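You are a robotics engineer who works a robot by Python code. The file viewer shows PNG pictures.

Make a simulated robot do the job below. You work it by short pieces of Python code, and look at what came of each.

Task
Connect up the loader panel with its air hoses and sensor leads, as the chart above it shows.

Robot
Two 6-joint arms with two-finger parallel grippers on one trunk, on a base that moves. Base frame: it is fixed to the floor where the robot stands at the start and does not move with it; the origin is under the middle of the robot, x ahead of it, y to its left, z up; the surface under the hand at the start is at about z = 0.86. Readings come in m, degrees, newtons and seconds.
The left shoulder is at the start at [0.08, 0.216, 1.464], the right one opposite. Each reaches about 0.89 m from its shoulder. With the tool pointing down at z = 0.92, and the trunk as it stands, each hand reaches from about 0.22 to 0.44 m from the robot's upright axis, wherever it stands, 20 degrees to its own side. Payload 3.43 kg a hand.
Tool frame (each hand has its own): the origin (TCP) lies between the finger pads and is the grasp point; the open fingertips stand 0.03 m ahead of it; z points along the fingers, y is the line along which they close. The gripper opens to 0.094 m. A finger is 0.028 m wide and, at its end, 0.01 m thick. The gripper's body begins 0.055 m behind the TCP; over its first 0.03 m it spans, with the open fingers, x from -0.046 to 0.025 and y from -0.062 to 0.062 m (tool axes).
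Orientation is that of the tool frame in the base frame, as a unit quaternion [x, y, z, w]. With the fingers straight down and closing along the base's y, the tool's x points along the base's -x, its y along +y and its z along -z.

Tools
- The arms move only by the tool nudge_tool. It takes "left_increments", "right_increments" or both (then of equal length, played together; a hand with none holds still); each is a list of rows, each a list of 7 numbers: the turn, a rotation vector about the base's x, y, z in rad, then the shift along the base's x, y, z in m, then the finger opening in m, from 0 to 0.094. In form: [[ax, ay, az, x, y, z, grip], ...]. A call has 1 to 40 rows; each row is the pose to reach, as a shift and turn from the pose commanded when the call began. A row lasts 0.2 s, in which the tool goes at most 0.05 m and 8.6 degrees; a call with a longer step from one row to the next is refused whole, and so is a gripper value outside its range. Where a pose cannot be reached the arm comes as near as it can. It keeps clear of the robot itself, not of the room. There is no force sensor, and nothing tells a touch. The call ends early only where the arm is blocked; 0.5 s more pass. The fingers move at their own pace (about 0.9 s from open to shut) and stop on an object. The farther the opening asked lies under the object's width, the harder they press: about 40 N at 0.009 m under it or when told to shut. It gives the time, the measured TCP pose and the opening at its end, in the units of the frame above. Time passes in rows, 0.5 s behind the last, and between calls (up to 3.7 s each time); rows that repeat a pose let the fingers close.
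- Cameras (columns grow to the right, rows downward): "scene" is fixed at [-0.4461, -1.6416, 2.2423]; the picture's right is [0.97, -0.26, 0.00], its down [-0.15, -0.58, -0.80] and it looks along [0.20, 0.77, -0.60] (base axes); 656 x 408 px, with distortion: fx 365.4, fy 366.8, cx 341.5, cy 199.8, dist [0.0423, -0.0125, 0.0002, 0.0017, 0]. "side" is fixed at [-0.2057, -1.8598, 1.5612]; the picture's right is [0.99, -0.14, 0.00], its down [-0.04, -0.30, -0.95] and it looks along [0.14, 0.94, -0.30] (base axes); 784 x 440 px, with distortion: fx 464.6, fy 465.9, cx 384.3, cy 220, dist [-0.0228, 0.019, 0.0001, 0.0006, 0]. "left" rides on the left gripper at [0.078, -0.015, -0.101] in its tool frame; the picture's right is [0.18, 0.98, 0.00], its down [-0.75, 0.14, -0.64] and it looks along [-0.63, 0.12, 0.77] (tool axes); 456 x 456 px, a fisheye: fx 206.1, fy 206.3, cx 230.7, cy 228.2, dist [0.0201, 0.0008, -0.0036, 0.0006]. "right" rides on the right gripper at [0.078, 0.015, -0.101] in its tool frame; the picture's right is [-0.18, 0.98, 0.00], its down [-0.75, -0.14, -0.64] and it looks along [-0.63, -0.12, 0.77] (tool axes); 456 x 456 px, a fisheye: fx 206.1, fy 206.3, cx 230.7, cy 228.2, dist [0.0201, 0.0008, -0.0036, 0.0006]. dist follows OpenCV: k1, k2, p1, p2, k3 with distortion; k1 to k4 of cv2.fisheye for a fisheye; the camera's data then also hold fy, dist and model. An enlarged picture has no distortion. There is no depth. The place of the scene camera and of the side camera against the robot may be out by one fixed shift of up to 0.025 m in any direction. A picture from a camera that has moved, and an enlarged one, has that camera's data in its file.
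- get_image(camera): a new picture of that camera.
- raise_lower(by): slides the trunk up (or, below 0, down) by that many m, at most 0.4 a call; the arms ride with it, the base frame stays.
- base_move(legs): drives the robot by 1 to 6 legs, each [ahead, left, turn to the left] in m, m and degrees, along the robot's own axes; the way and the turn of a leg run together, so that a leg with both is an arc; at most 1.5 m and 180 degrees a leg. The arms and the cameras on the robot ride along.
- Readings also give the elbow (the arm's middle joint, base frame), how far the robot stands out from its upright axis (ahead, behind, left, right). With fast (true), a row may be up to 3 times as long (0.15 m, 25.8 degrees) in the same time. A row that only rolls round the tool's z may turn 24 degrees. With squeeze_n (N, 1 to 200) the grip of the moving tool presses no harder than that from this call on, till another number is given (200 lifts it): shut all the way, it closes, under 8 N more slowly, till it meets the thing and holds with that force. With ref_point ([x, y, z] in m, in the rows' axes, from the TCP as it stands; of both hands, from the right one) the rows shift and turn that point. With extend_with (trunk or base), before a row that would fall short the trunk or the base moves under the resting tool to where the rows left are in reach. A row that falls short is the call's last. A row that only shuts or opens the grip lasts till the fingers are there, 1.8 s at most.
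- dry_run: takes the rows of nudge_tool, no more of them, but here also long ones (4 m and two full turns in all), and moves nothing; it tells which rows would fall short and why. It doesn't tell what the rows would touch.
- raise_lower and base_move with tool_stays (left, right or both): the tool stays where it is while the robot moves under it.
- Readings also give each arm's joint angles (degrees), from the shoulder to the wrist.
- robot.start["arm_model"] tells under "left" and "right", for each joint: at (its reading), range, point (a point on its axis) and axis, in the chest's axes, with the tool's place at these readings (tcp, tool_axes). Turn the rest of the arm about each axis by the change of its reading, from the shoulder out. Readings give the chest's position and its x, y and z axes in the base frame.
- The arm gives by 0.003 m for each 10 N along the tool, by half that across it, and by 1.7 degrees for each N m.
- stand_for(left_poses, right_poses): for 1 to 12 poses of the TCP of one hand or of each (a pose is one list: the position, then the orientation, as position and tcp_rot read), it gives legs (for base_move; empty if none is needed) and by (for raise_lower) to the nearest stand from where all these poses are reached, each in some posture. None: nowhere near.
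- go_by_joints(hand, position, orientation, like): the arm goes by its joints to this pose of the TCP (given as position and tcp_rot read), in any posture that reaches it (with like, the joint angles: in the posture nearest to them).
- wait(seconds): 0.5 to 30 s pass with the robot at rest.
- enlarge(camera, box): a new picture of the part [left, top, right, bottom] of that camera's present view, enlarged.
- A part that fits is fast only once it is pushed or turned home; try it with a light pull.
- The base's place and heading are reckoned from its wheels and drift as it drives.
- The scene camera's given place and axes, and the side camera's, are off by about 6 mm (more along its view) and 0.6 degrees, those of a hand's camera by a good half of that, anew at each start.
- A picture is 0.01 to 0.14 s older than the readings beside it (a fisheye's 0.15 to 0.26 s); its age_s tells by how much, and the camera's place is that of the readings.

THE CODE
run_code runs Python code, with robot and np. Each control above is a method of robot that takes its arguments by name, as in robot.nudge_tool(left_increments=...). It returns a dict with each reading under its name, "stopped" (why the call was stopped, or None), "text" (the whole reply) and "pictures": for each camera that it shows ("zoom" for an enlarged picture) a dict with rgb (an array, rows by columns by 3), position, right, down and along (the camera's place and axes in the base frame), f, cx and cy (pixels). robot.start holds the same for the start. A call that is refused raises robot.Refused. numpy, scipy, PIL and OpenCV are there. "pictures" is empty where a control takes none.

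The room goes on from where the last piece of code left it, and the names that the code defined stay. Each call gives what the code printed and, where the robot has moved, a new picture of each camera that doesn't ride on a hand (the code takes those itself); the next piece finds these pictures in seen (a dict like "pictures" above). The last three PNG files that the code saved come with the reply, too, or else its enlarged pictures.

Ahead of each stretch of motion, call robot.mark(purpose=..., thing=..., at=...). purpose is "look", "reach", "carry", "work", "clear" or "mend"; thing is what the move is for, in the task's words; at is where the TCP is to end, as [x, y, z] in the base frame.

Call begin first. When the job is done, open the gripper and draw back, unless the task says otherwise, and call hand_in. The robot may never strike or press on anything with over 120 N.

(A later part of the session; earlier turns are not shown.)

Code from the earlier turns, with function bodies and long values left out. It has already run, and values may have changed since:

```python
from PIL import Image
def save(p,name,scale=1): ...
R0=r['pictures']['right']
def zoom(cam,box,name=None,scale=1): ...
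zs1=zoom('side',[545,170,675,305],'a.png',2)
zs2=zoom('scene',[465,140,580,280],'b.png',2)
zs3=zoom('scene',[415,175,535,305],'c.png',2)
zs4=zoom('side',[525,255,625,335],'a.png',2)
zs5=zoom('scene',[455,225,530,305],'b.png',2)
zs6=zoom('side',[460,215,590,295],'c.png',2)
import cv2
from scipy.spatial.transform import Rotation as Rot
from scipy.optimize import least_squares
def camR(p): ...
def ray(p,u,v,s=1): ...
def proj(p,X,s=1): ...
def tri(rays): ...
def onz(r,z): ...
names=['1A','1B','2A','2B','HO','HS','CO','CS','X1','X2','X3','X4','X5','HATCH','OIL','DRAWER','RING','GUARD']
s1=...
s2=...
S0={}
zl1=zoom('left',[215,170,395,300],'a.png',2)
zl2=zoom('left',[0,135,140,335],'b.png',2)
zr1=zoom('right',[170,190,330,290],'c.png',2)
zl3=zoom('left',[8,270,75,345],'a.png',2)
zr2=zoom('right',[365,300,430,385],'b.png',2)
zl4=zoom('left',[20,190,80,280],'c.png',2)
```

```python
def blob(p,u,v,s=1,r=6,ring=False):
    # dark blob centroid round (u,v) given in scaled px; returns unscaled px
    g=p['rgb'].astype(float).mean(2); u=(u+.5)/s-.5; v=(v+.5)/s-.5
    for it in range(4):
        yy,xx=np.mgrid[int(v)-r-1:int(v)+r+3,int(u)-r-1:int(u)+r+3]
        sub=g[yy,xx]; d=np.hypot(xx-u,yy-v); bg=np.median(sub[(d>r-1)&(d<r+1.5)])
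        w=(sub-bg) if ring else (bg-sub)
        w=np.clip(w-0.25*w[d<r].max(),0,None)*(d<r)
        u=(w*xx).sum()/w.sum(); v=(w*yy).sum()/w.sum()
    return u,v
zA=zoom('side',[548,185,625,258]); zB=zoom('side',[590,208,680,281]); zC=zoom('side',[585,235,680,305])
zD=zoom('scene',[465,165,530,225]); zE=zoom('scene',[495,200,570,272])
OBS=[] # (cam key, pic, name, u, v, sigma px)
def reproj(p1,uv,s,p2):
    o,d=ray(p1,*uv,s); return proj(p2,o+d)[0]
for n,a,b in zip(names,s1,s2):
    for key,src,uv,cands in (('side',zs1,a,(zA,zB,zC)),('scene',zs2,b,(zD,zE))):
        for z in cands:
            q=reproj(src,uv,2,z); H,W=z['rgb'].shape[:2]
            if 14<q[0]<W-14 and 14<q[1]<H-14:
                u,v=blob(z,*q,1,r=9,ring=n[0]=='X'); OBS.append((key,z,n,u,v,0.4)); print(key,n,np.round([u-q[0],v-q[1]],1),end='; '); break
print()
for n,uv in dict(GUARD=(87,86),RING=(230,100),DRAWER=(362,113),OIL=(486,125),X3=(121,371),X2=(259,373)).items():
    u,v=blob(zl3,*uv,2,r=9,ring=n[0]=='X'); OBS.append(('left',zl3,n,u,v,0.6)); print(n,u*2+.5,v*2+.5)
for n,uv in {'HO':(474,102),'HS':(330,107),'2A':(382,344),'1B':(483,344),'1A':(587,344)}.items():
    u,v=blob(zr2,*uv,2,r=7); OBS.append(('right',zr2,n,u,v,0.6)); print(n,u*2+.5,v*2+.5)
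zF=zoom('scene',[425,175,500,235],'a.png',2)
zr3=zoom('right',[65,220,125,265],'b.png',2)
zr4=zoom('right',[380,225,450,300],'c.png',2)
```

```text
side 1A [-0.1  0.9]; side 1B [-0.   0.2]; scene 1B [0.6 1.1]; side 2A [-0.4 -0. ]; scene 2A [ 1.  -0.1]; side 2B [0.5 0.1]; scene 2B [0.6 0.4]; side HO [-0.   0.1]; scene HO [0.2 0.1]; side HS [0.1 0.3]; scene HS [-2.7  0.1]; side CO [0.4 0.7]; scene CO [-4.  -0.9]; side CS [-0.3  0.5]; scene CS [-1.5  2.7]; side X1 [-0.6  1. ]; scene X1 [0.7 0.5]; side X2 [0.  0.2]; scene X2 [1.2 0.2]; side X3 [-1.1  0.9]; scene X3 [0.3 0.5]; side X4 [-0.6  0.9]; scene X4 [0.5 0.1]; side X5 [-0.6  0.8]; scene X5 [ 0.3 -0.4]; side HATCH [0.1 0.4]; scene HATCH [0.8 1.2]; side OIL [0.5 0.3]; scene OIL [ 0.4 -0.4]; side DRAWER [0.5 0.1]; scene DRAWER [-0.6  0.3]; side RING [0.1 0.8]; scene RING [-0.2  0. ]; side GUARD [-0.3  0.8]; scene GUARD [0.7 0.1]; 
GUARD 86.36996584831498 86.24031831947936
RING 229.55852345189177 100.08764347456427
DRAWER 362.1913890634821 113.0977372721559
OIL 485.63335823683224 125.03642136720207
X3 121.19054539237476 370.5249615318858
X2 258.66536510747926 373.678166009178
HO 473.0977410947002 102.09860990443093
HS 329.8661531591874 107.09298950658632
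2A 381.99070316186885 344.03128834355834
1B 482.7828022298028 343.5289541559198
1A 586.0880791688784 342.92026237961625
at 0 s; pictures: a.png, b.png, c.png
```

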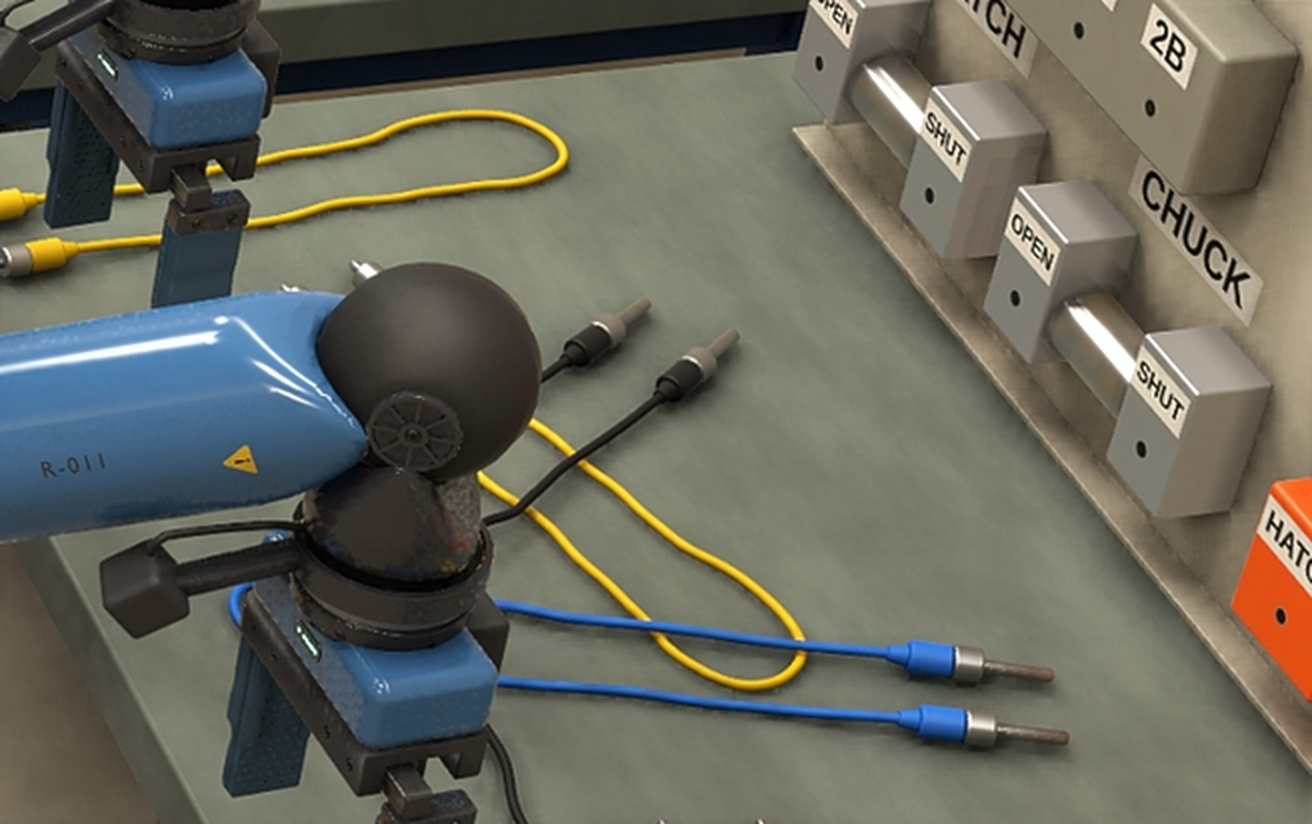

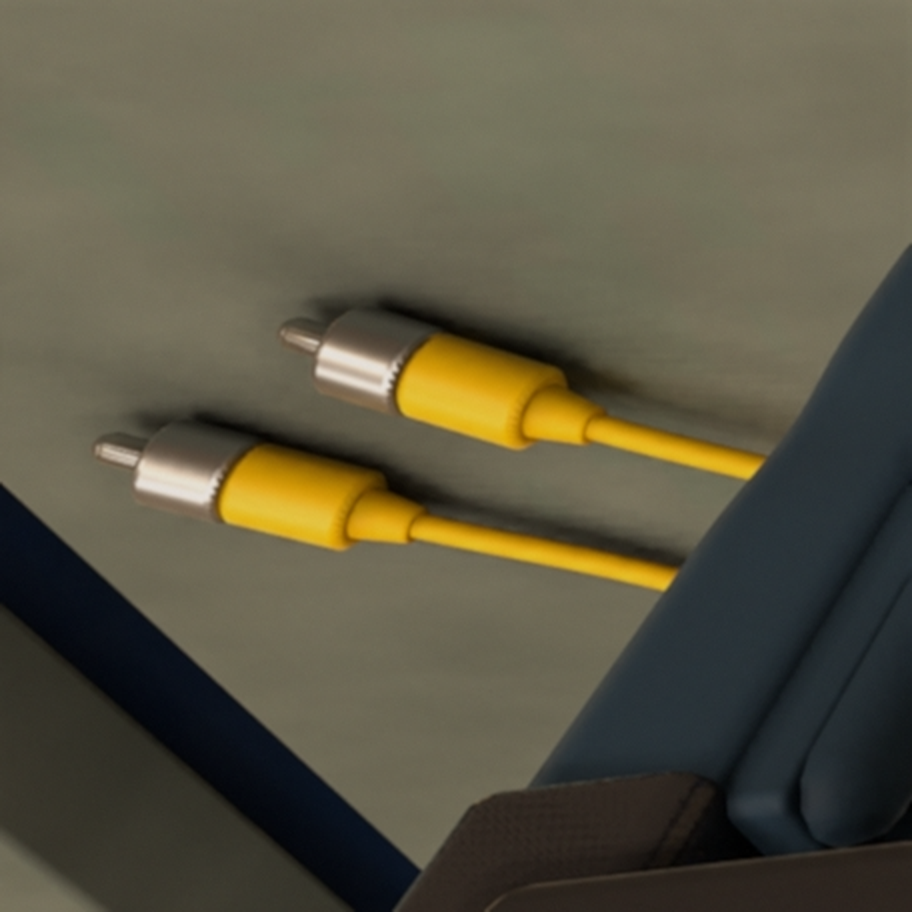

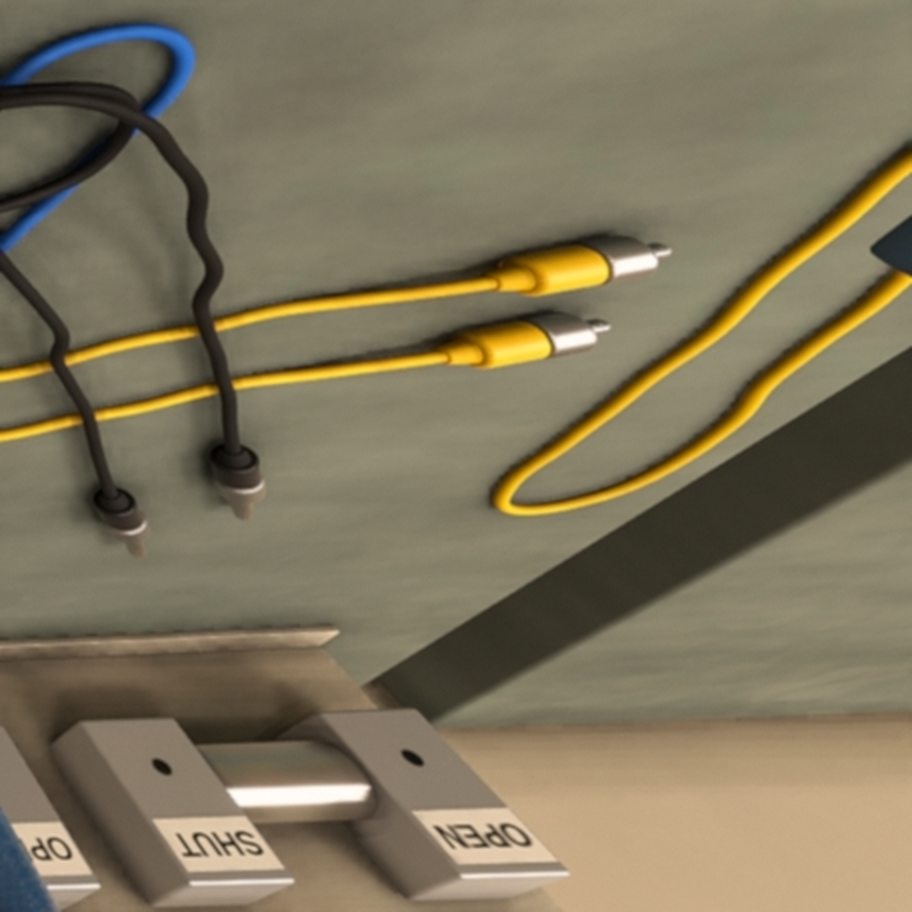

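```python
def add(key,p,n,u,v,sig=1.0,s=2): OBS.append((key,p,n,(u+.5)/s-.5,(v+.5)/s-.5,sig))
OBS=[o for o in OBS if o[2] in names and not(o[0]=='scene' and o[2] in('HS','CO','CS'))]
for n,uv in dict(HS=(929,196),CO=(1015,298),CS=(1141,449)).items():
    u,v=blob(zF,*uv,2,r=7); OBS.append(('scene',zF,n,u,v,0.4))
for n,uv in dict(HS=(162,767),HO=(412,758)).items():
    u,v=blob(zr4,*uv,2,r=9); OBS.append(('right',zr4,n,u,v,0.7))
# pin tips (centre of the rounded end)
for n,uv in dict(Yc1=(412,715),Yc2=(552,799),Kb1=(190,365),Kb2=(306,349),Ba1=(702,179),Ba2=(796,189),Yb1=(1138,303),Yb2=(1269,350),Bb2=(791,105),Bb1=(780,64)).items(): add('side',zs4,n,*uv,1.2)
for n,uv in dict(Yc1=(488,689),Yc2=(577,763),Kb1=(315,345),Kb2=(385,326),Ba1=(612,130),Ba2=(669,132),Yb1=(879,240),Yb2=(958,282),Bb2=(657,40),Ye1=(358,106),Ye2=(431,105)).items(): add('scene',zs5,n,*uv,1.2)
for n,uv in dict(Ya2=(114,162),Ya1=(151,195),Ka1=(898,247),Ka2=(996,270),Bb1=(1336,506),Bb2=(1348,548)).items(): add('side',zs6,n,*uv,1.2)
for n,uv in dict(Ka1=(645,303),Ka2=(733,334),Bb1=(1048,675),Bb2=(1062,737),Yd2=(355,264),Yd1=(287,289)).items(): add('scene',zF,n,*uv,1.2)
for n,uv in dict(Ya2=(254,99),Ya1=(273,121)).items(): add('scene',zs3,n,*uv,1.2)
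for n,uv in dict(Ya1=(534,254),Ya2=(658,269),Yd1=(247,506),Yd2=(237,570)).items(): add('left',zl1,n,*uv,1.0)
for n,uv in dict(Ye1=(682,263),Ye2=(720,387),Ba1=(695,591),Ba2=(720,650),Yb1=(448,733),Yb2=(360,757)).items(): add('left',zl4,n,*uv,2.0)
for n,uv in dict(Kb1=(150,392),Kb2=(203,494),Ye1=(714,582)).items(): add('right',zr1,n,*uv,1.2)
for n,uv in dict(Yc1=(292,333),Yc2=(107,449)).items(): add('right',zr3,n,*uv,2.0)
for n,uv in dict(Yd1=(664,251),Yd2=(603,326),Ka1=(245,510),Ka2=(137,547)).items(): add('right',zr4,n,*uv,1.5)
KN={'fRn':np.array([0.3752,-0.4690,0.9684]),'fRf':np.array([0.3752,-0.3661,0.9684]),'fLf':np.array([0.4569,-0.0052,0.9692])}
add('side',zs6,'fRn',437,508,1.5); add('side',zs6,'fRf',322,386,1.5); add('scene',zF,'fRf',265,790,1.5); add('scene',zF,'fLf',78,224,1.5)
add('scene',zs5,'fRn',151,222,1.5)
CAMS=['side','scene','left','right']
def corr(key,p,c):
    # c: 6 numbers, turn and shift in the camera's own axes
    q=dict(p); R=camR(p); R2=R@Rot.from_rotvec(c[:3]).as_matrix()
    q['position']=np.array(p['position'])+R@c[3:]; q['right'],q['down'],q['along']=R2.T
    return q
def bundle(OBS,verbose=True,extra=None):
    pn=sorted({o[2] for o in OBS}); idx={n:i for i,n in enumerate(pn)}
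    X0=np.array([KN[n] if n in KN else tri([ray(o[1],o[3],o[4]) for o in OBS if o[2]==n])[0] for n in pn])
    tips=[n for n in pn if n not in names and n not in KN and n[0] in 'YKB']
    def f(x):
        C=x[:24].reshape(4,6); X=x[24:].reshape(-1,3); r=[]
        for key,p,n,u,v,s in OBS:
            r+=list((proj(corr(key,p,C[CAMS.index(key)]),X[idx[n]])[0]-(u,v))/s)
        for i in (0,1): r+=list(C[i,:3]/0.008)+list(C[i,3:]/0.018)
        for i in (2,3): r+=list(C[i,:3]/0.005)+list(C[i,3:]/0.003)
        for n in KN:
            if n in idx: r+=list((X[idx[n]]-KN[n])/0.001)
        for grp,s in (([n for n in names if n[0] in '12'],0.0002),([n for n in names if n[0]=='X'],0.0002),(['HO','HS','CO','CS'],0.0002),(names[13:],0.0002),(tips,0.0007)):
            z=np.array([X[idx[n]][2] for n in grp]); r+=list((z-z.mean())/s)
        return np.array(r)
    sol=least_squares(f,np.r_[np.zeros(24),X0.ravel()],loss='soft_l1',f_scale=2.0,x_scale=0.001)
    C=sol.x[:24].reshape(4,6); X=sol.x[24:].reshape(-1,3)
    res=sol.fun[:2*len(OBS)].reshape(-1,2)
    if verbose:
        print('rms',np.sqrt((res**2).mean()))
        for o,r in zip(OBS,res):
            if np.abs(r).max()>2.5: print('  big',o[0],o[2],r)
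        for k,c in zip(CAMS,C): print(k,np.degrees(c[:3]),c[3:])
    return dict(zip(CAMS,C)),{n:X[idx[n]] for n in pn}
CC,PT=bundle(OBS)
for n in names+[n for n in PT if n not in names]: print(n,PT[n])
```

```text
rms 0.30222649475550495
side [-0.2042  0.1218 -0.1294] [ 0.     -0.0195 -0.0112]
scene [-0.1414 -0.5006 -0.3824] [-0.0005 -0.0162 -0.0099]
left [0.0841 0.0492 0.0414] [ 0.     -0.0004  0.0031]
right [ 0.1831  0.0274 -0.2084] [ 0.0009 -0.0035  0.0041]
1A [0.8732 0.0175 1.0666]
1B [ 0.8689 -0.042   1.0666]
2A [ 0.8645 -0.1018  1.0666]
2B [ 0.8601 -0.1617  1.0666]
HO [0.8773 0.0766 0.9318]
HS [ 0.8694 -0.0328  0.9318]
CO [ 0.8635 -0.1126  0.9318]
CS [ 0.8554 -0.2223  0.9318]
X1 [ 0.8451 -0.3617  1.0669]
X2 [ 0.8407 -0.4215  1.0669]
X3 [ 0.8361 -0.4815  1.0668]
X4 [ 0.832  -0.541   1.0668]
X5 [ 0.8278 -0.6008  1.0668]
HATCH [ 0.8469 -0.3345  0.9319]
OIL [ 0.8413 -0.4138  0.9319]
DRAWER [ 0.8354 -0.4936  0.9319]
RING [ 0.8294 -0.5735  0.9319]
GUARD [ 0.8236 -0.6533  0.9318]
Ba1 [ 0.7089 -0.3765  0.8689]
Ba2 [ 0.7388 -0.3843  0.8679]
Bb1 [ 0.7907 -0.282   0.8684]
Bb2 [ 0.7743 -0.3183  0.8685]
Ka1 [ 0.7577 -0.001   0.8682]
Ka2 [ 0.7845 -0.0333  0.8683]
Kb1 [ 0.4776 -0.483   0.8681]
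Kb2 [ 0.5185 -0.4787  0.8684]
Ya1 [0.4751 0.1025 0.8684]
Ya2 [0.4725 0.1446 0.8685]
Yb1 [ 0.7983 -0.4858  0.8688]
Yb2 [ 0.8193 -0.5226  0.8686]
Yc1 [ 0.4466 -0.6977  0.8681]
Yc2 [ 0.4628 -0.7455  0.8687]
Yd1 [0.6015 0.0506 0.8684]
Yd2 [0.6412 0.0597 0.8684]
Ye1 [ 0.5872 -0.3263  0.8687]
Ye2 [ 0.6256 -0.3352  0.8684]
fLf [ 0.4573 -0.0054  0.9692]
fRf [ 0.375  -0.366   0.9688]
fRn [ 0.3748 -0.4691  0.9686]
at 0 s; pictures: none, as the robot has not moved
```

```python
from PIL import ImageDraw
def cz(key,p): return corr(key,p,CC[key])
def zoomc(cam,box): return cz(cam,zoom(cam,box))
def ortho(pics,x0,x1,y0,y1,z=0.864,res=0.001):
    # top view: up = +x, left = +y
    xs=np.arange(x1,x0,-res); ys=np.arange(y1,y0,-res)
    G=np.stack(np.meshgrid(xs,ys,indexing='ij'),-1).reshape(-1,2); G=np.c_[G,np.full(len(G),z)]
    out=np.zeros((len(xs),len(ys),3),np.uint8)
    for p in pics:
        uv=proj(p,G).reshape(len(xs),len(ys),2).astype(np.float32); H,W=p['rgb'].shape[:2]
        front=(((G-p['position'])@p['along'])>(0 if p.get('model')!='fisheye' else -1)).reshape(len(xs),len(ys))
        im=cv2.remap(p['rgb'],uv[...,0],uv[...,1],cv2.INTER_CUBIC); m=(uv[...,0]>1)&(uv[...,0]<W-2)&(uv[...,1]>1)&(uv[...,1]<H-2)&front
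        out[m]=im[m]
    return out
def grid(img,x0,x1,y0,y1,res,step=0.1,name=None):
    im=Image.fromarray(img); d=ImageDraw.Draw(im,'RGBA')
    for x in np.arange(np.ceil(x0/step)*step,x1,step):
        v=(x1-x)/res; d.line([(0,v),(im.width,v)],fill=(255,255,255,50)); d.text((2,v),'%.2f'%x,fill=(255,255,255))
    for y in np.arange(np.ceil(y0/step)*step,y1,step):
        u=(y1-y)/res; d.line([(u,0),(u,im.height)],fill=(255,255,255,50)); d.text((u+2,2),'%.2f'%y,fill=(255,255,255))
    if name: im.save(name)
    return im
def topview(cam='scene',name='a.png'):
    if cam=='scene': boxes=[[405,165,505,225],[420,205,520,265],[445,245,545,310],[470,195,570,260]]
    else: boxes=[[445,205,570,270],[480,245,605,315],[510,275,640,345],[540,225,665,295]]
    P=[cz(cam,robot.get_image(camera=cam)['pictures'][cam])]+[zoomc(cam,b) for b in boxes]
    a=(0.3,0.95,-0.85,0.3); return grid(ortho(P,*a,res=0.00075),*a,0.00075,name=name)
im=topview('scene','a.png'); im=topview('side','b.png')
a=(0.3,0.7,-0.6,0.3); grid(ortho([cz('right',R0)],*a,res=0.00075),*a,0.00075,name='c.png')
```

```text
at 0 s; pictures: a.png, b.png, c.png
```

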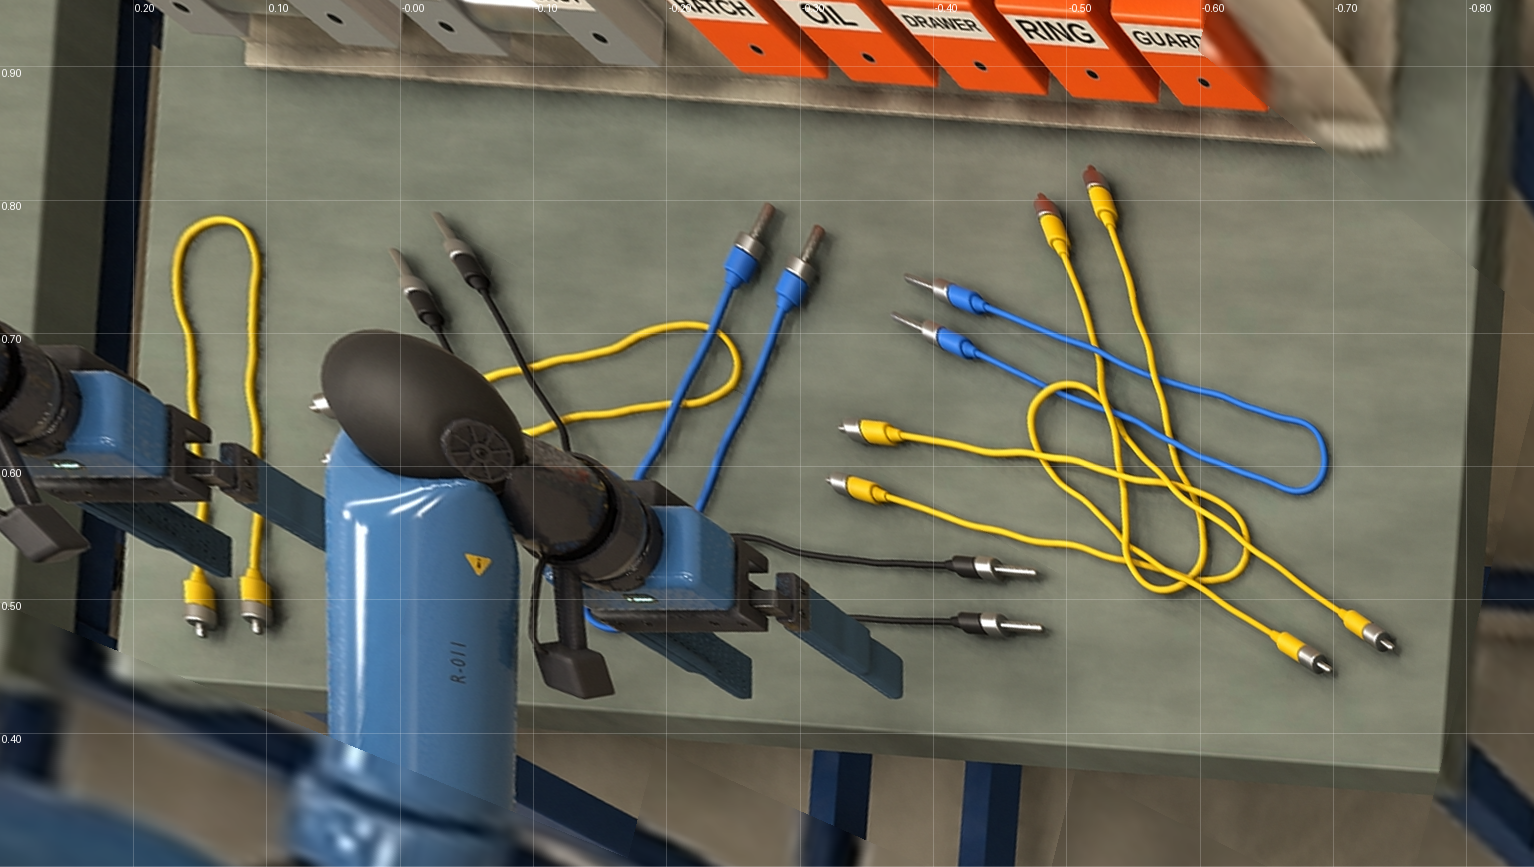

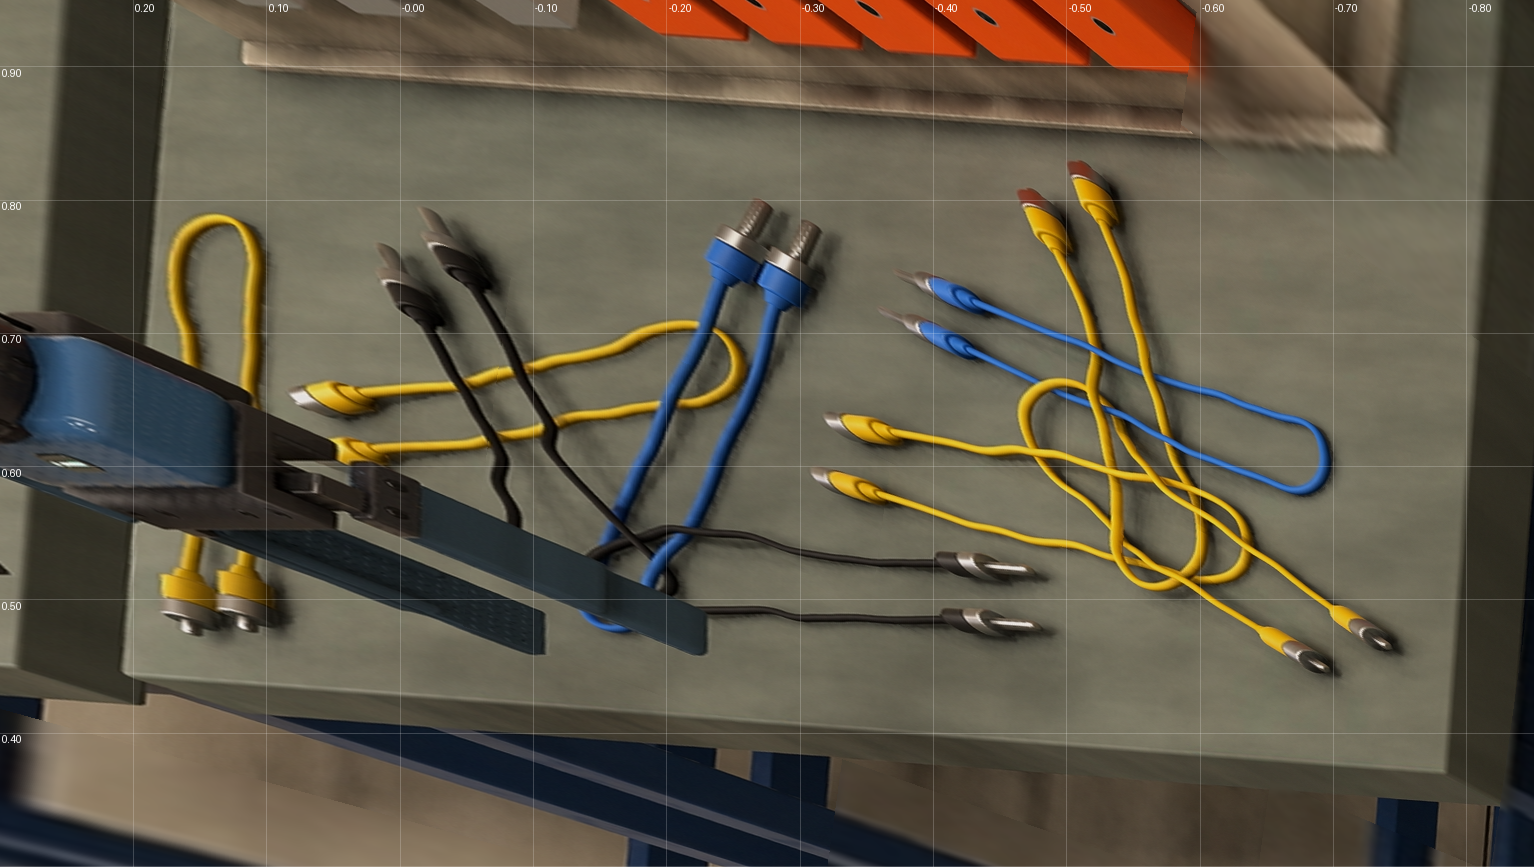

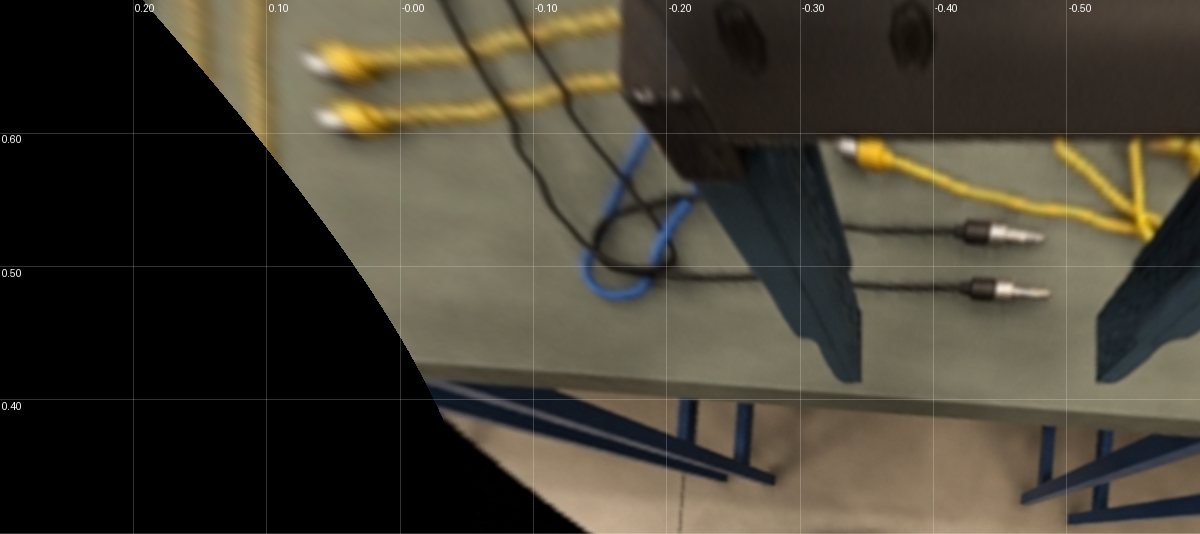

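```python
ZP=0.8685
def P(key,p,u,v,z=ZP,s=2): return onz(ray(cz(key,p),u,v,s),z)
pts=[P('right',zr1,*q) for q in [(141,393),(243,381),(288,378),(354,375),(383,373)]]
print([round(np.linalg.norm(q-pts[0]),4) for q in pts])
pts=[P('left',zl1,*q) for q in [(252,506),(230,504),(201,504),(157,505),(137,505)]]
print([round(np.linalg.norm(q-pts[0]),4) for q in pts])
def width(key,p,a,b,X):
    o,d1=ray(cz(key,p),*a,2); o,d2=ray(cz(key,p),*b,2); return np.arccos(d1@d2)*np.linalg.norm(X-o)
X=P('right',zr1,264,380); print('ferrule',width('right',zr1,(262,353),(266,407),X),'body',width('right',zr1,(320,352),(323,401),X),'pin',width('right',zr1,(200,378),(202,397),X),'cord',width('right',zr1,(450,358),(451,370),X))
X=P('left',zl1,218,504); print('ferrule',width('left',zl1,(218,485),(218,523),X),'body',width('left',zl1,(180,488),(180,523),X))
AM=robot.start['arm_model']
def fk(hand,q,chest=(np.array([0.0006,-0.0003,1.463]),np.eye(3)),full=False):
    m=AM[hand]; R=np.eye(3); t=np.zeros(3); pts=[]
    for i in range(7):
        a=np.array(m['axis'][i]); p=np.array(m['point'][i]); pts.append(R@p+t)
        if i==2: continue
        Ri=Rot.from_rotvec(a/np.linalg.norm(a)*np.radians(q[i]-m['at'][i])).as_matrix()
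        t=t+R@(p-Ri@p); R=R@Ri
    cp,cR=chest
    pos=cp+cR@(R@np.array(m['tcp'])+t); Rt=cR@R@np.array(m['tool_axes']).T
    if full: return pos,Rt,[cp+cR@p for p in pts]
    return pos,Rt
def ik(hand,pos,R,q0,chest):
    m=AM[hand]; ii=[0,1,3,4,5,6]; lo=np.array([m['range'][i][0] for i in ii]); hi=np.array([m['range'][i][1] for i in ii])
    def f(x):
        q=np.insert(x,2,0); p,Rt=fk(hand,q,chest); return np.r_[(p-pos),0.2*Rot.from_matrix(Rt@R.T).as_rotvec()]
    s=least_squares(f,np.clip(np.array(q0,float)[ii],lo+.01,hi-.01),bounds=(lo,hi),xtol=1e-6,ftol=1e-8,gtol=1e-12,max_nfev=60)
    return np.insert(s.x,2,0),np.linalg.norm(s.fun)
for h in ('left','right'):
    print(fk(h,[0,0,0,0,0,0,0],(np.zeros(3),np.eye(3)),True))
zb=zoom('side',[290,40,520,440],'a.png',2)
zc=zoom('side',[465,170,530,270],'b.png',2)
```

```text
[np.float64(0.0), np.float64(0.0289), np.float64(0.0413), np.float64(0.0593), np.float64(0.0673)]
[np.float64(0.0), np.float64(0.0092), np.float64(0.021), np.float64(0.0389), np.float64(0.0471)]
ferrule 0.014852926450224539 body 0.013494732983548 pin 0.005212517200793715 cord 0.0032914347700999575
ferrule 0.015417202366492744 body 0.01430329166922491
(array([ 0.0799,  0.2157, -0.8849]), array([[-1.    ,  0.0001,  0.0001],
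       [ 0.0001,  1.    , -0.0002],
       [-0.0001, -0.0002, -1.    ]]), [array([0.0797, 0.2158, 0.1021]), array([0.0797, 0.2158, 0.0002]), array([ 0.0797,  0.2158, -0.1085]), array([ 0.1168,  0.2158, -0.3623]), array([ 0.0798,  0.2157, -0.4639]), array([ 0.0799,  0.2157, -0.6799]), array([ 0.0799,  0.2157, -0.7499])])
(array([ 0.08  , -0.2155, -0.8848]), array([[-1.    ,  0.0002,  0.0002],
       [ 0.0002,  1.    ,  0.    ],
       [-0.0002,  0.    , -1.    ]]), [array([ 0.0797, -0.2155,  0.1021]), array([ 0.0797, -0.2155,  0.0002]), array([ 0.0797, -0.2155, -0.1085]), array([ 0.1168, -0.2155, -0.3622]), array([ 0.0798, -0.2155, -0.4638]), array([ 0.0799, -0.2155, -0.6798]), array([ 0.08  , -0.2156, -0.7498])])
at 0 s; pictures: a.png, b.png
```

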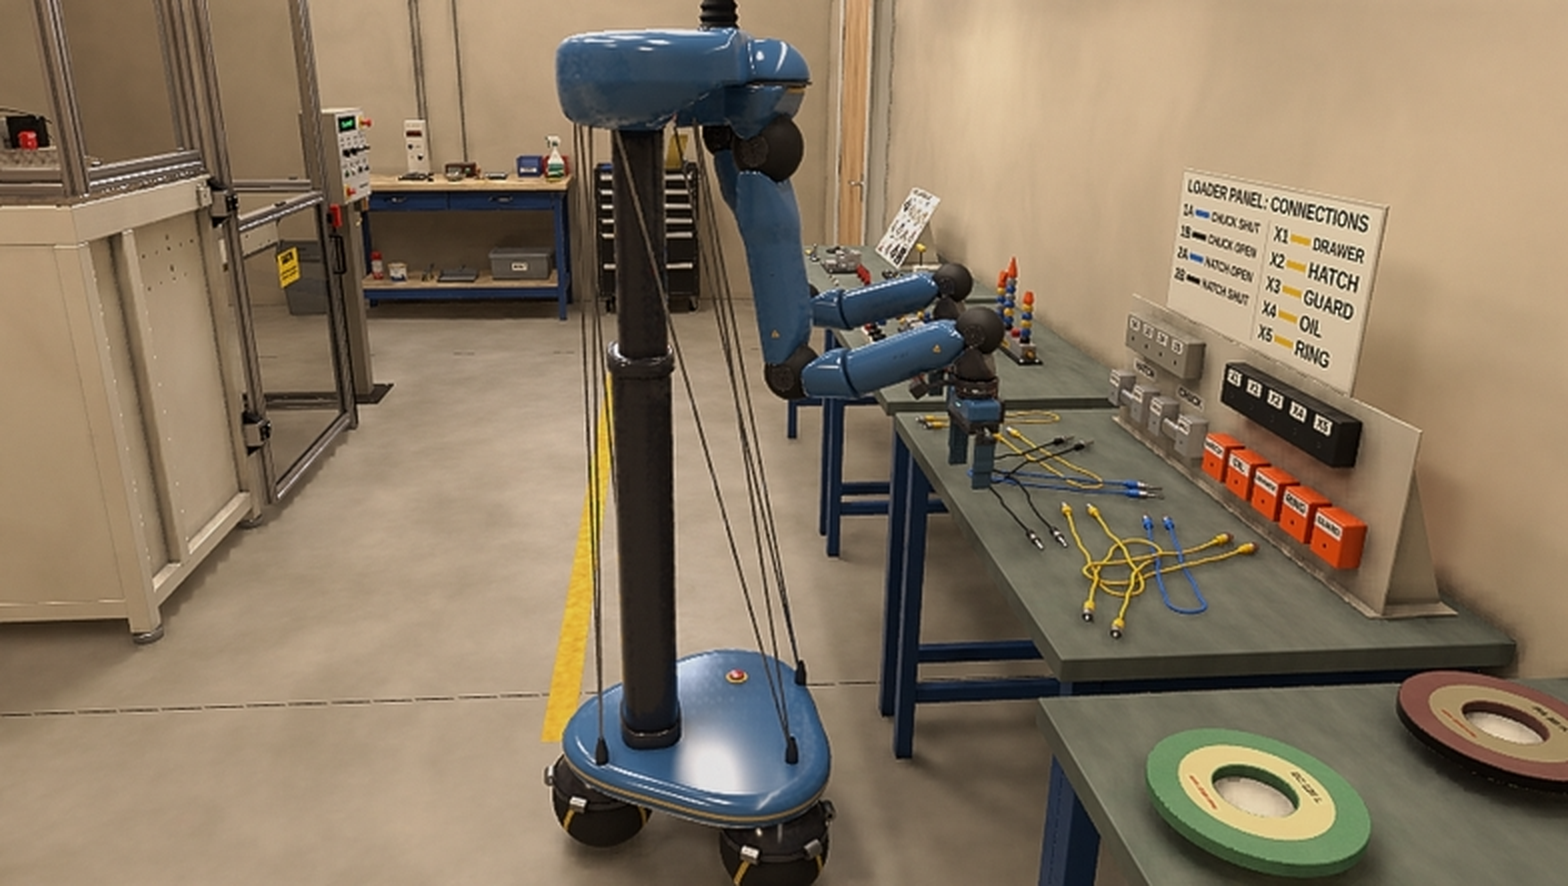

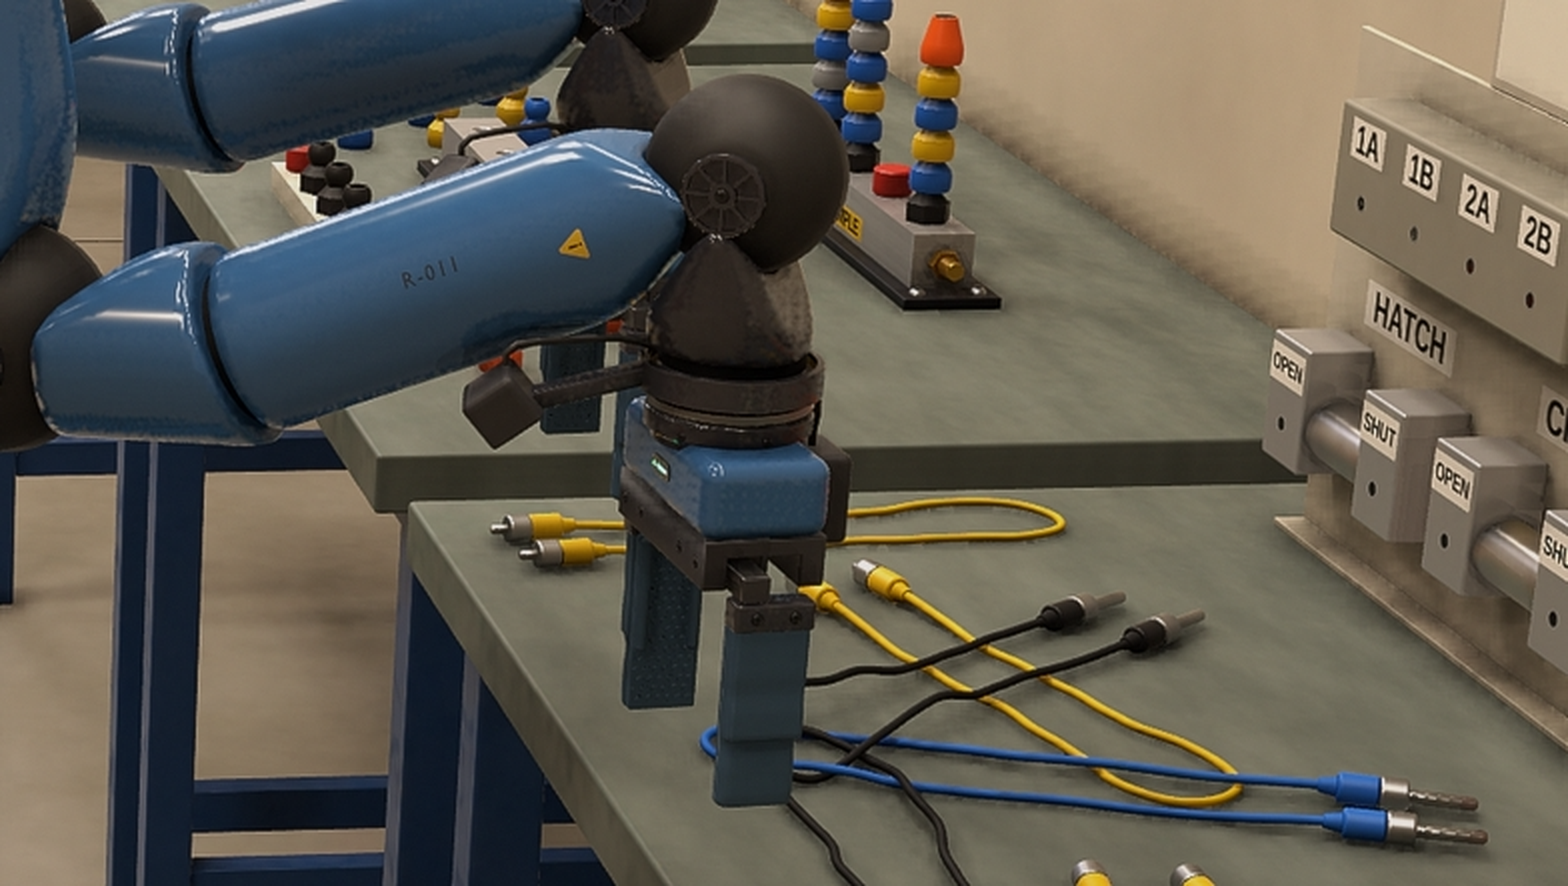

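```python
def unit(v): v=np.array(v,float); return v/np.linalg.norm(v)
def toolR(yaw,t):
    y=np.radians(yaw); t=np.radians(t); u=np.array([np.cos(y),np.sin(y),0]); Z=np.array([0,0,1.])
    z=u*np.sin(t)-Z*np.cos(t); x=-u*np.cos(t)-Z*np.sin(t); return np.array([x,np.cross(z,x),z]).T
def Ftool(t,ahead=0.028,up=0.007):
    t=np.radians(t); return np.array([0.014,0,0.03])+ahead*np.array([-np.cos(t),0,np.sin(t)])+up*np.array([-np.sin(t),0,-np.cos(t)])
def pose_for(F,yaw,t): R=toolR(yaw,t); return np.array(F)-R@Ftool(t),R
SK=np.array([PT[n] for n in names]); a=np.polyfit(SK[:,1],SK[:,0],1); print(a,np.round(SK[:,0]-np.polyval(a,SK[:,1]),4))
PYAW=-np.degrees(np.arctan(a[0])); print(PYAW)
yaws=dict(Ya1=182,Ya2=184,Yd1=92,Yd2=95,Ka1=32,Ka2=32,Bb1=-23,Bb2=-23,Kb1=-97,Kb2=-96,Ye1=75,Ye2=83,Ba1=65,Ba2=68,Yb1=20,Yb2=18,Yc1=-123,Yc2=-127)
def PINL(n): return 0.0095 if n[0] in 'YX' or n in names[13:] else 0.029
def dirv(yaw): return np.array([np.cos(np.radians(yaw)),np.sin(np.radians(yaw)),0])
FP={n:PT[n]-dirv(y)*(PINL(n)-0.002) for n,y in yaws.items()}
# closed-form IK (approximate, for the search)
L1=np.hypot(0.0371,0.3625); A1=np.arctan2(0.0371,0.3625); L2=np.hypot(0.037,0.3176); A2=np.arctan2(0.037,0.3176)
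def aik(hand,pos,R,base):
    bx,by,h,cz_=base; Rb=Rot.from_euler('z',h,degrees=True).as_matrix()
    sh=np.array([bx,by,cz_])+Rb@np.array([0.0797,0.2157*(1 if hand=='left' else -1),0])
    w=Rb.T@(pos-0.205*R[:,2]-sh); Rt=Rb.T@R; D=np.linalg.norm(w)
    if D>L1+L2-0.002: return None
    yaw=np.arctan2(w[1],w[0]); r=np.hypot(w[0],w[1]); ph=np.arctan2(r,-w[2])
    al=np.arccos((L1**2+D**2-L2**2)/(2*L1*D)); be=np.arccos((L2**2+D**2-L1**2)/(2*L2*D))
    q2=ph-al-A1; fa=ph+be+A2; q4=fa-q2
    Rf=Rot.from_euler('z',yaw).as_matrix()@Rot.from_euler('y',-fa).as_matrix()
    M=Rf.T@Rt@np.diag([-1,1,-1.])   # = Rz(q5) Ry(-q6) Rz(q7)
    e=Rot.from_matrix(M).as_euler('ZYZ',degrees=True)
    elbow=sh+Rb@(L1*np.array([np.sin(q2+A1)*np.cos(yaw),np.sin(q2+A1)*np.sin(yaw),-np.cos(q2+A1)]))
    return np.array([np.degrees(yaw)*(1 if hand=='left' else -1),np.degrees(q2),0,np.degrees(q4),e[0],-e[1],e[2]]),elbow
print(aik('left',np.array([0.4575,-0.0523,0.9997]),toolR(0,0),(0,0,0,1.463)))
q,_=aik('right',*pose_for(FP['Ye1'],75,25),(0.2,-0.28,-4,1.463)); print(q, fk('right',q,(np.array([0.2,-0.28,1.463]),Rot.from_euler('z',-4,degrees=True).as_matrix())),pose_for(FP['Ye1'],75,25))
def margin(hand,pos,R,base):
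    s=aik(hand,pos,R,base)
    if s is None: return -99,None
    q=s[0]; return min(107-abs(q[0]),q[1]+66,147-q[3],q[3]-20,115-abs(q[5]),172-abs(q[6]),164-abs(q[4])),q
for base in [(0.18,-0.28,-4,1.463),(0.22,-0.28,-4,1.50),(0.14,-0.28,-4,1.42)]:
    print(base)
    for n in FP: print('  ',n,[ (round(m),None if q is None else np.round(q).astype(int).tolist()) for m,q in (margin(h,*pose_for(FP[n],yaws[n],25),base) for h in('left','right'))])
    print('  ',{n:[round(margin(h,*pose_for(PT[n],PYAW,25),base)[0]) for h in('left','right')] for n in names})
```

```text
[0.0738 0.8719] [ 0.0001  0.0001  0.0002  0.0002 -0.0002 -0.     -0.     -0.     -0.     -0.0001 -0.0002  0.      0.0003 -0.0003  0.      0.     -0.0001 -0.0001]
-4.22180934214365
(array([ -35.3507,   18.7899,    0.    ,   91.0397,   -0.    , -109.8296,   35.3507]), array([0.2036, 0.1278, 1.1318]))
[-14.9657  -9.3996   0.     102.6811 -22.5417 -82.3655  64.9055] (array([ 0.6078, -0.5133,  0.8952]), array([[-0.5445,  0.7994,  0.2541],
       [ 0.7245,  0.6008, -0.3378],
       [-0.4227,  0.0002, -0.9063]])) (array([ 0.5781, -0.3606,  0.8948]), array([[-0.2346, -0.9659,  0.1094],
       [-0.8754,  0.2588,  0.4082],
       [-0.4226,  0.    , -0.9063]]))
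(0.18, -0.28, -4, 1.463)
   Ya1 [(0, [33, 2, 0, 91, -12, -115, 150]), (-99, None)]
   Ya2 [(2, [39, 5, 0, 87, -14, -113, 146]), (-99, None)]
   Yd1 [(21, [4, -4, 0, 97, -25, -94, 91]), (6, [-54, 43, 0, 26, -21, -53, 52])]
   Yd2 [(21, [5, 3, 0, 89, -25, -94, 92]), (-99, None)]
   Ka1 [(43, [3, 1, 0, 92, -14, -72, 35]), (-99, None)]
   Ka2 [(43, [-2, 6, 0, 86, -16, -72, 40]), (-99, None)]
   Bb1 [(49, [-18, 10, 0, 81, 0, -66, -1]), (39, [-37, 25, 0, 59, 22, -71, -61])]
   Bb2 [(49, [-24, 10, 0, 81, -2, -66, 5]), (42, [-35, 18, 0, 69, 21, -73, -57])]
   Kb1 [(39, [-47, -1, 0, 94, 18, -76, -48]), (6, [-36, -9, 0, 103, 20, -109, -125])]
   Kb2 [(38, [-42, 3, 0, 90, 19, -77, -52]), (8, [-33, -4, 0, 97, 21, -107, -122])]
   Ye1 [(12, [-49, 19, 0, 69, -20, -103, 126]), (32, [-14, -6, 0, 100, -23, -83, 65])]
   Ye2 [(16, [-45, 28, 0, 54, -19, -99, 132]), (28, [-11, 2, 0, 91, -24, -87, 76])]
   Ba1 [(-99, None), (34, [-3, 8, 0, 84, -23, -81, 67])]
   Ba2 [(-99, None), (34, [-2, 14, 0, 75, -24, -81, 72])]
   Yb1 [(-99, None), (48, [0, 14, 0, 76, -11, -67, 26])]
   Yb2 [(-99, None), (50, [3, 18, 0, 70, -11, -65, 28])]
   Yc1 [(-99, None), (17, [15, -11, 0, 104, 25, -98, -101])]
   Yc2 [(-99, None), (18, [23, -5, 0, 98, 25, -97, -98])]
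   {'1A': [20, -99], '1B': [20, -99], '2A': [19, 11], '2B': [19, 32], 'HO': [43, -99], 'HS': [42, -99], 'CO': [42, -99], 'CS': [42, 25], 'X1': [23, 21], 'X2': [26, 20], 'X3': [31, 19], 'X4': [19, 19], 'X5': [-99, 19], 'HATCH': [44, 44], 'OIL': [30, 42], 'DRAWER': [-99, 42], 'RING': [-99, 41], 'GUARD': [-99, 42]}
(0.22, -0.28, -4, 1.5)
   Ya1 [(7, [36, -3, 0, 90, -13, -108, 148]), (-99, None)]
   Ya2 [(8, [43, 1, 0, 85, -15, -107, 144]), (-99, None)]
   Yd1 [(27, [4, -10, 0, 96, -25, -88, 93]), (4, [-57, 41, 0, 24, -21, -47, 51])]
   Yd2 [(27, [5, -2, 0, 89, -25, -88, 95]), (-99, None)]
   Ka1 [(49, [3, -5, 0, 91, -15, -66, 37]), (-99, None)]
   Ka2 [(48, [-2, 0, 0, 86, -16, -67, 42]), (-99, None)]
   Bb1 [(54, [-20, 5, 0, 81, -1, -61, 2]), (40, [-40, 20, 0, 60, 23, -68, -66])]
   Bb2 [(54, [-26, 5, 0, 81, -4, -61, 8]), (45, [-37, 13, 0, 70, 22, -70, -62])]
   Kb1 [(47, [-52, -4, 0, 91, 17, -68, -44]), (12, [-41, -14, 0, 100, 18, -103, -132])]
   Kb2 [(46, [-47, -1, 0, 87, 19, -69, -49]), (13, [-37, -9, 0, 95, 20, -102, -128])]
   Ye1 [(16, [-53, 16, 0, 66, -18, -99, 132]), (39, [-16, -12, 0, 98, -23, -76, 67])]
   Ye2 [(19, [-49, 25, 0, 53, -17, -96, 137]), (34, [-12, -4, 0, 90, -24, -81, 78])]
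   Ba1 [(-99, None), (39, [-3, 2, 0, 84, -23, -76, 69])]
   Ba2 [(-99, None), (38, [-2, 8, 0, 76, -24, -77, 74])]
   Yb1 [(-99, None), (53, [0, 8, 0, 77, -11, -62, 27])]
   Yb2 [(-99, None), (52, [4, 12, 0, 72, -12, -61, 30])]
   Yc1 [(-99, None), (25, [18, -16, 0, 102, 25, -90, -101])]
   Yc2 [(-99, None), (25, [26, -9, 0, 96, 25, -90, -97])]
   {'1A': [23, -99], '1B': [22, -99], '2A': [22, 25], '2B': [22, 31], 'HO': [46, -99], 'HS': [45, -99], 'CO': [45, -99], 'CS': [45, 31], 'X1': [25, 23], 'X2': [27, 22], 'X3': [31, 22], 'X4': [28, 22], 'X5': [-99, 22], 'HATCH': [47, 46], 'OIL': [34, 45], 'DRAWER': [3, 45], 'RING': [-99, 45], 'GUARD': [-99, 45]}
(0.14, -0.28, -4, 1.42)
   Ya1 [(-7, [30, 8, 0, 92, -12, -122, 152]), (-99, None)]
   Ya2 [(-5, [36, 11, 0, 88, -13, -120, 148]), (-99, None)]
   Yd1 [(15, [4, 2, 0, 98, -25, -100, 88]), (7, [-51, 47, 0, 27, -21, -58, 54])]
   Yd2 [(16, [5, 10, 0, 89, -25, -99, 90]), (-99, None)]
   Ka1 [(37, [3, 7, 0, 92, -14, -78, 33]), (-99, None)]
   Ka2 [(37, [-1, 12, 0, 86, -15, -78, 38]), (-99, None)]
   Bb1 [(43, [-16, 16, 0, 81, 1, -72, -3]), (38, [-35, 30, 0, 58, 21, -74, -57])]
   Bb2 [(43, [-21, 16, 0, 81, -1, -72, 2]), (38, [-32, 24, 0, 69, 20, -77, -53])]
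   Kb1 [(31, [-42, 3, 0, 97, 19, -84, -50]), (1, [-33, -4, 0, 105, 22, -114, -119])]
   Kb2 [(31, [-38, 7, 0, 92, 20, -84, -53]), (2, [-30, 2, 0, 99, 23, -113, -116])]
   Ye1 [(8, [-45, 23, 0, 71, -21, -107, 121]), (25, [-13, 0, 0, 101, -23, -90, 64])]
   Ye2 [(12, [-42, 32, 0, 55, -20, -103, 127]), (22, [-10, 8, 0, 91, -24, -93, 74])]
   Ba1 [(-99, None), (28, [-3, 14, 0, 83, -23, -87, 65])]
   Ba2 [(-99, None), (30, [-2, 21, 0, 74, -23, -85, 70])]
   Yb1 [(-99, None), (43, [-1, 20, 0, 74, -10, -72, 24])]
   Yb2 [(-99, None), (45, [3, 24, 0, 68, -11, -70, 27])]
   Yc1 [(-99, None), (8, [13, -5, 0, 106, 25, -107, -100])]
   Yc2 [(-99, None), (10, [20, 1, 0, 100, 25, -105, -97])]
   {'1A': [18, -99], '1B': [17, -99], '2A': [17, -99], '2B': [17, 24], 'HO': [41, -99], 'HS': [38, -99], 'CO': [38, -99], 'CS': [39, 17], 'X1': [22, 20], 'X2': [26, 18], 'X3': [30, 17], 'X4': [-99, 17], 'X5': [-99, 17], 'HATCH': [41, 41], 'OIL': [25, 39], 'DRAWER': [-99, 38], 'RING': [-99, 38], 'GUARD': [-99, 39]}
at 0 s; pictures: none, as the robot has not moved
```

```python
needL=['Ya1','Ya2','Yd1','Yd2','Ka1','Ka2','Bb1','Bb2','Kb1','Kb2','Ba1']; needR=['Ba2','Yb1','Yb2','Yc1','Yc2','Ye1','Ye2']
sL=['1A','1B','2A','2B','HO','HS','CO','HATCH','X2','OIL','X4']; sR=['CS','X1','DRAWER','X3','GUARD','X5','RING']
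PL=[('left',n,*pose_for(FP[n],yaws[n],25)) for n in needL]+[('right',n,*pose_for(FP[n],yaws[n],25)) for n in needR]+[('left',n,*pose_for(PT[n],PYAW,25)) for n in sL]+[('right',n,*pose_for(PT[n],PYAW,25)) for n in sR]
res=[]
for bx in (0.18,0.2,0.22,0.24,0.26):
  for by in (-0.26,-0.29,-0.32,-0.35):
    for h in (0,-4,-10):
      for z in (1.463,1.49):
        ms=[(margin(hd,p,R,(bx,by,h,z))[0],n) for hd,n,p,R in PL]; ms.sort(); res.append((ms[0][0],(bx,by,h,z),[(round(m),n) for m,n in ms[:5]]))
res.sort(key=lambda r:-r[0])
for r in res[:25]: print(r[1:])
print([r[1:] for r in res if r[1][3]==1.463][:6])
z1=zoom('left',[100,145,165,215],'a.png',2); z2=zoom('right',[355,195,415,255],'b.png',2)
```

```text
((0.26, -0.35, -10, 1.49), [(10, 'Ya1'), (12, 'Ya2'), (17, '1B'), (17, '2A'), (17, '2B')])
((0.26, -0.35, -4, 1.49), [(9, 'Ya1'), (11, 'Ya2'), (18, 'X5'), (18, 'X3'), (18, '2B')])
((0.26, -0.32, -10, 1.49), [(9, 'Ya1'), (10, 'Ya2'), (17, '1B'), (17, '2A'), (17, '2B')])
((0.24, -0.35, -4, 1.49), [(8, 'Ya1'), (10, 'Ya2'), (18, 'Yc1'), (19, 'X5'), (19, '2B')])
((0.26, -0.35, 0, 1.49), [(8, 'Ya1'), (10, 'Ya2'), (17, 'X3'), (17, 'X5'), (18, 'X1')])
((0.22, -0.35, -4, 1.49), [(8, 'Ya1'), (10, 'Ya2'), (11, 'CS'), (17, 'Yc1'), (19, 'Yc2')])
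((0.24, -0.32, -10, 1.49), [(8, 'Ya1'), (10, 'Ya2'), (18, '2A'), (18, '2B'), (18, '1B')])
((0.2, -0.35, 0, 1.49), [(8, 'Ya1'), (10, 'Ya2'), (11, 'CS'), (17, 'Yc1'), (19, 'Yc2')])
((0.24, -0.35, 0, 1.49), [(8, 'Ya1'), (10, 'Ya2'), (18, 'X5'), (18, 'X3'), (19, 'X1')])
((0.22, -0.35, 0, 1.49), [(8, 'Ya1'), (10, 'Ya2'), (18, 'Yc1'), (19, 'X5'), (19, 'X3')])
((0.26, -0.29, -10, 1.49), [(8, 'Ya1'), (9, 'Ya2'), (17, '1B'), (17, '1A'), (17, '2B')])
((0.26, -0.32, -4, 1.49), [(8, 'Ya1'), (9, 'Ya2'), (18, 'X3'), (18, 'X5'), (18, '2B')])
((0.24, -0.32, -4, 1.49), [(7, 'Ya1'), (9, 'Ya2'), (19, 'X5'), (19, 'X3'), (19, '2B')])
((0.26, -0.32, 0, 1.49), [(7, 'Ya1'), (8, 'Ya2'), (17, 'X3'), (17, 'X5'), (17, 'X1')])
((0.24, -0.29, -10, 1.49), [(7, 'Ya1'), (8, 'Ya2'), (18, '2A'), (18, '2B'), (18, '1B')])
((0.22, -0.32, -10, 1.49), [(7, 'CS'), (8, 'Ya1'), (9, 'Ya2'), (18, 'Yc1'), (19, '2B')])
((0.22, -0.32, -4, 1.49), [(7, 'Ya1'), (8, 'Ya2'), (20, 'Yc1'), (20, 'X5'), (20, '2B')])
((0.2, -0.32, -4, 1.49), [(7, 'Ya1'), (9, 'Ya2'), (13, 'CS'), (16, 'Ba1'), (19, 'Yc1')])
((0.26, -0.26, -10, 1.49), [(7, 'Ya1'), (8, 'Ya2'), (17, '1A'), (17, '2B'), (17, '1B')])
((0.24, -0.32, 0, 1.49), [(7, 'Ya1'), (8, 'Ya2'), (18, 'X5'), (18, 'X3'), (19, 'X1')])
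((0.26, -0.29, -4, 1.49), [(6, 'Ya1'), (8, 'Ya2'), (18, 'X3'), (18, 'X5'), (18, '2A')])
((0.22, -0.32, 0, 1.49), [(6, 'Ya1'), (8, 'Ya2'), (15, 'Ba1'), (19, 'X5'), (19, 'X3')])
((0.22, -0.29, -10, 1.49), [(6, 'Ya1'), (8, 'Ya2'), (19, '2A'), (19, '2B'), (19, '1B')])
((0.2, -0.29, -10, 1.49), [(6, 'Ya1'), (6, 'CS'), (8, 'Ya2'), (16, 'Ba1'), (20, 'Yc1')])
((0.24, -0.29, -4, 1.49), [(6, 'Ya1'), (7, 'Ya2'), (17, 'Ba1'), (19, 'X3'), (19, 'X5')])
[((0.26, -0.35, -10, 1.463), [(5, 'Ya1'), (7, 'Ya2'), (12, '2A'), (12, '2B'), (12, '1B')]), ((0.24, -0.35, -10, 1.463), [(5, 'Ya1'), (6, 'Ya2'), (12, 'Yc1'), (13, '2B'), (13, '2A')]), ((0.26, -0.35, -4, 1.463), [(4, 'Ya1'), (6, 'Ya2'), (13, 'X5'), (13, '2B'), (13, '2A')]), ((0.26, -0.32, -10, 1.463), [(4, 'Ya1'), (5, 'Ya2'), (12, '2A'), (12, '2B'), (12, '1B')]), ((0.24, -0.35, -4, 1.463), [(4, 'Ya1'), (6, 'Ya2'), (14, 'Yc1'), (14, 'X5'), (14, '2B')]), ((0.22, -0.35, -10, 1.463), [(4, 'CS'), (4, 'Ya1'), (6, 'Ya2'), (11, 'Yc1'), (13, 'Yc2')])]
at 0 s; pictures: a.png, b.png
```

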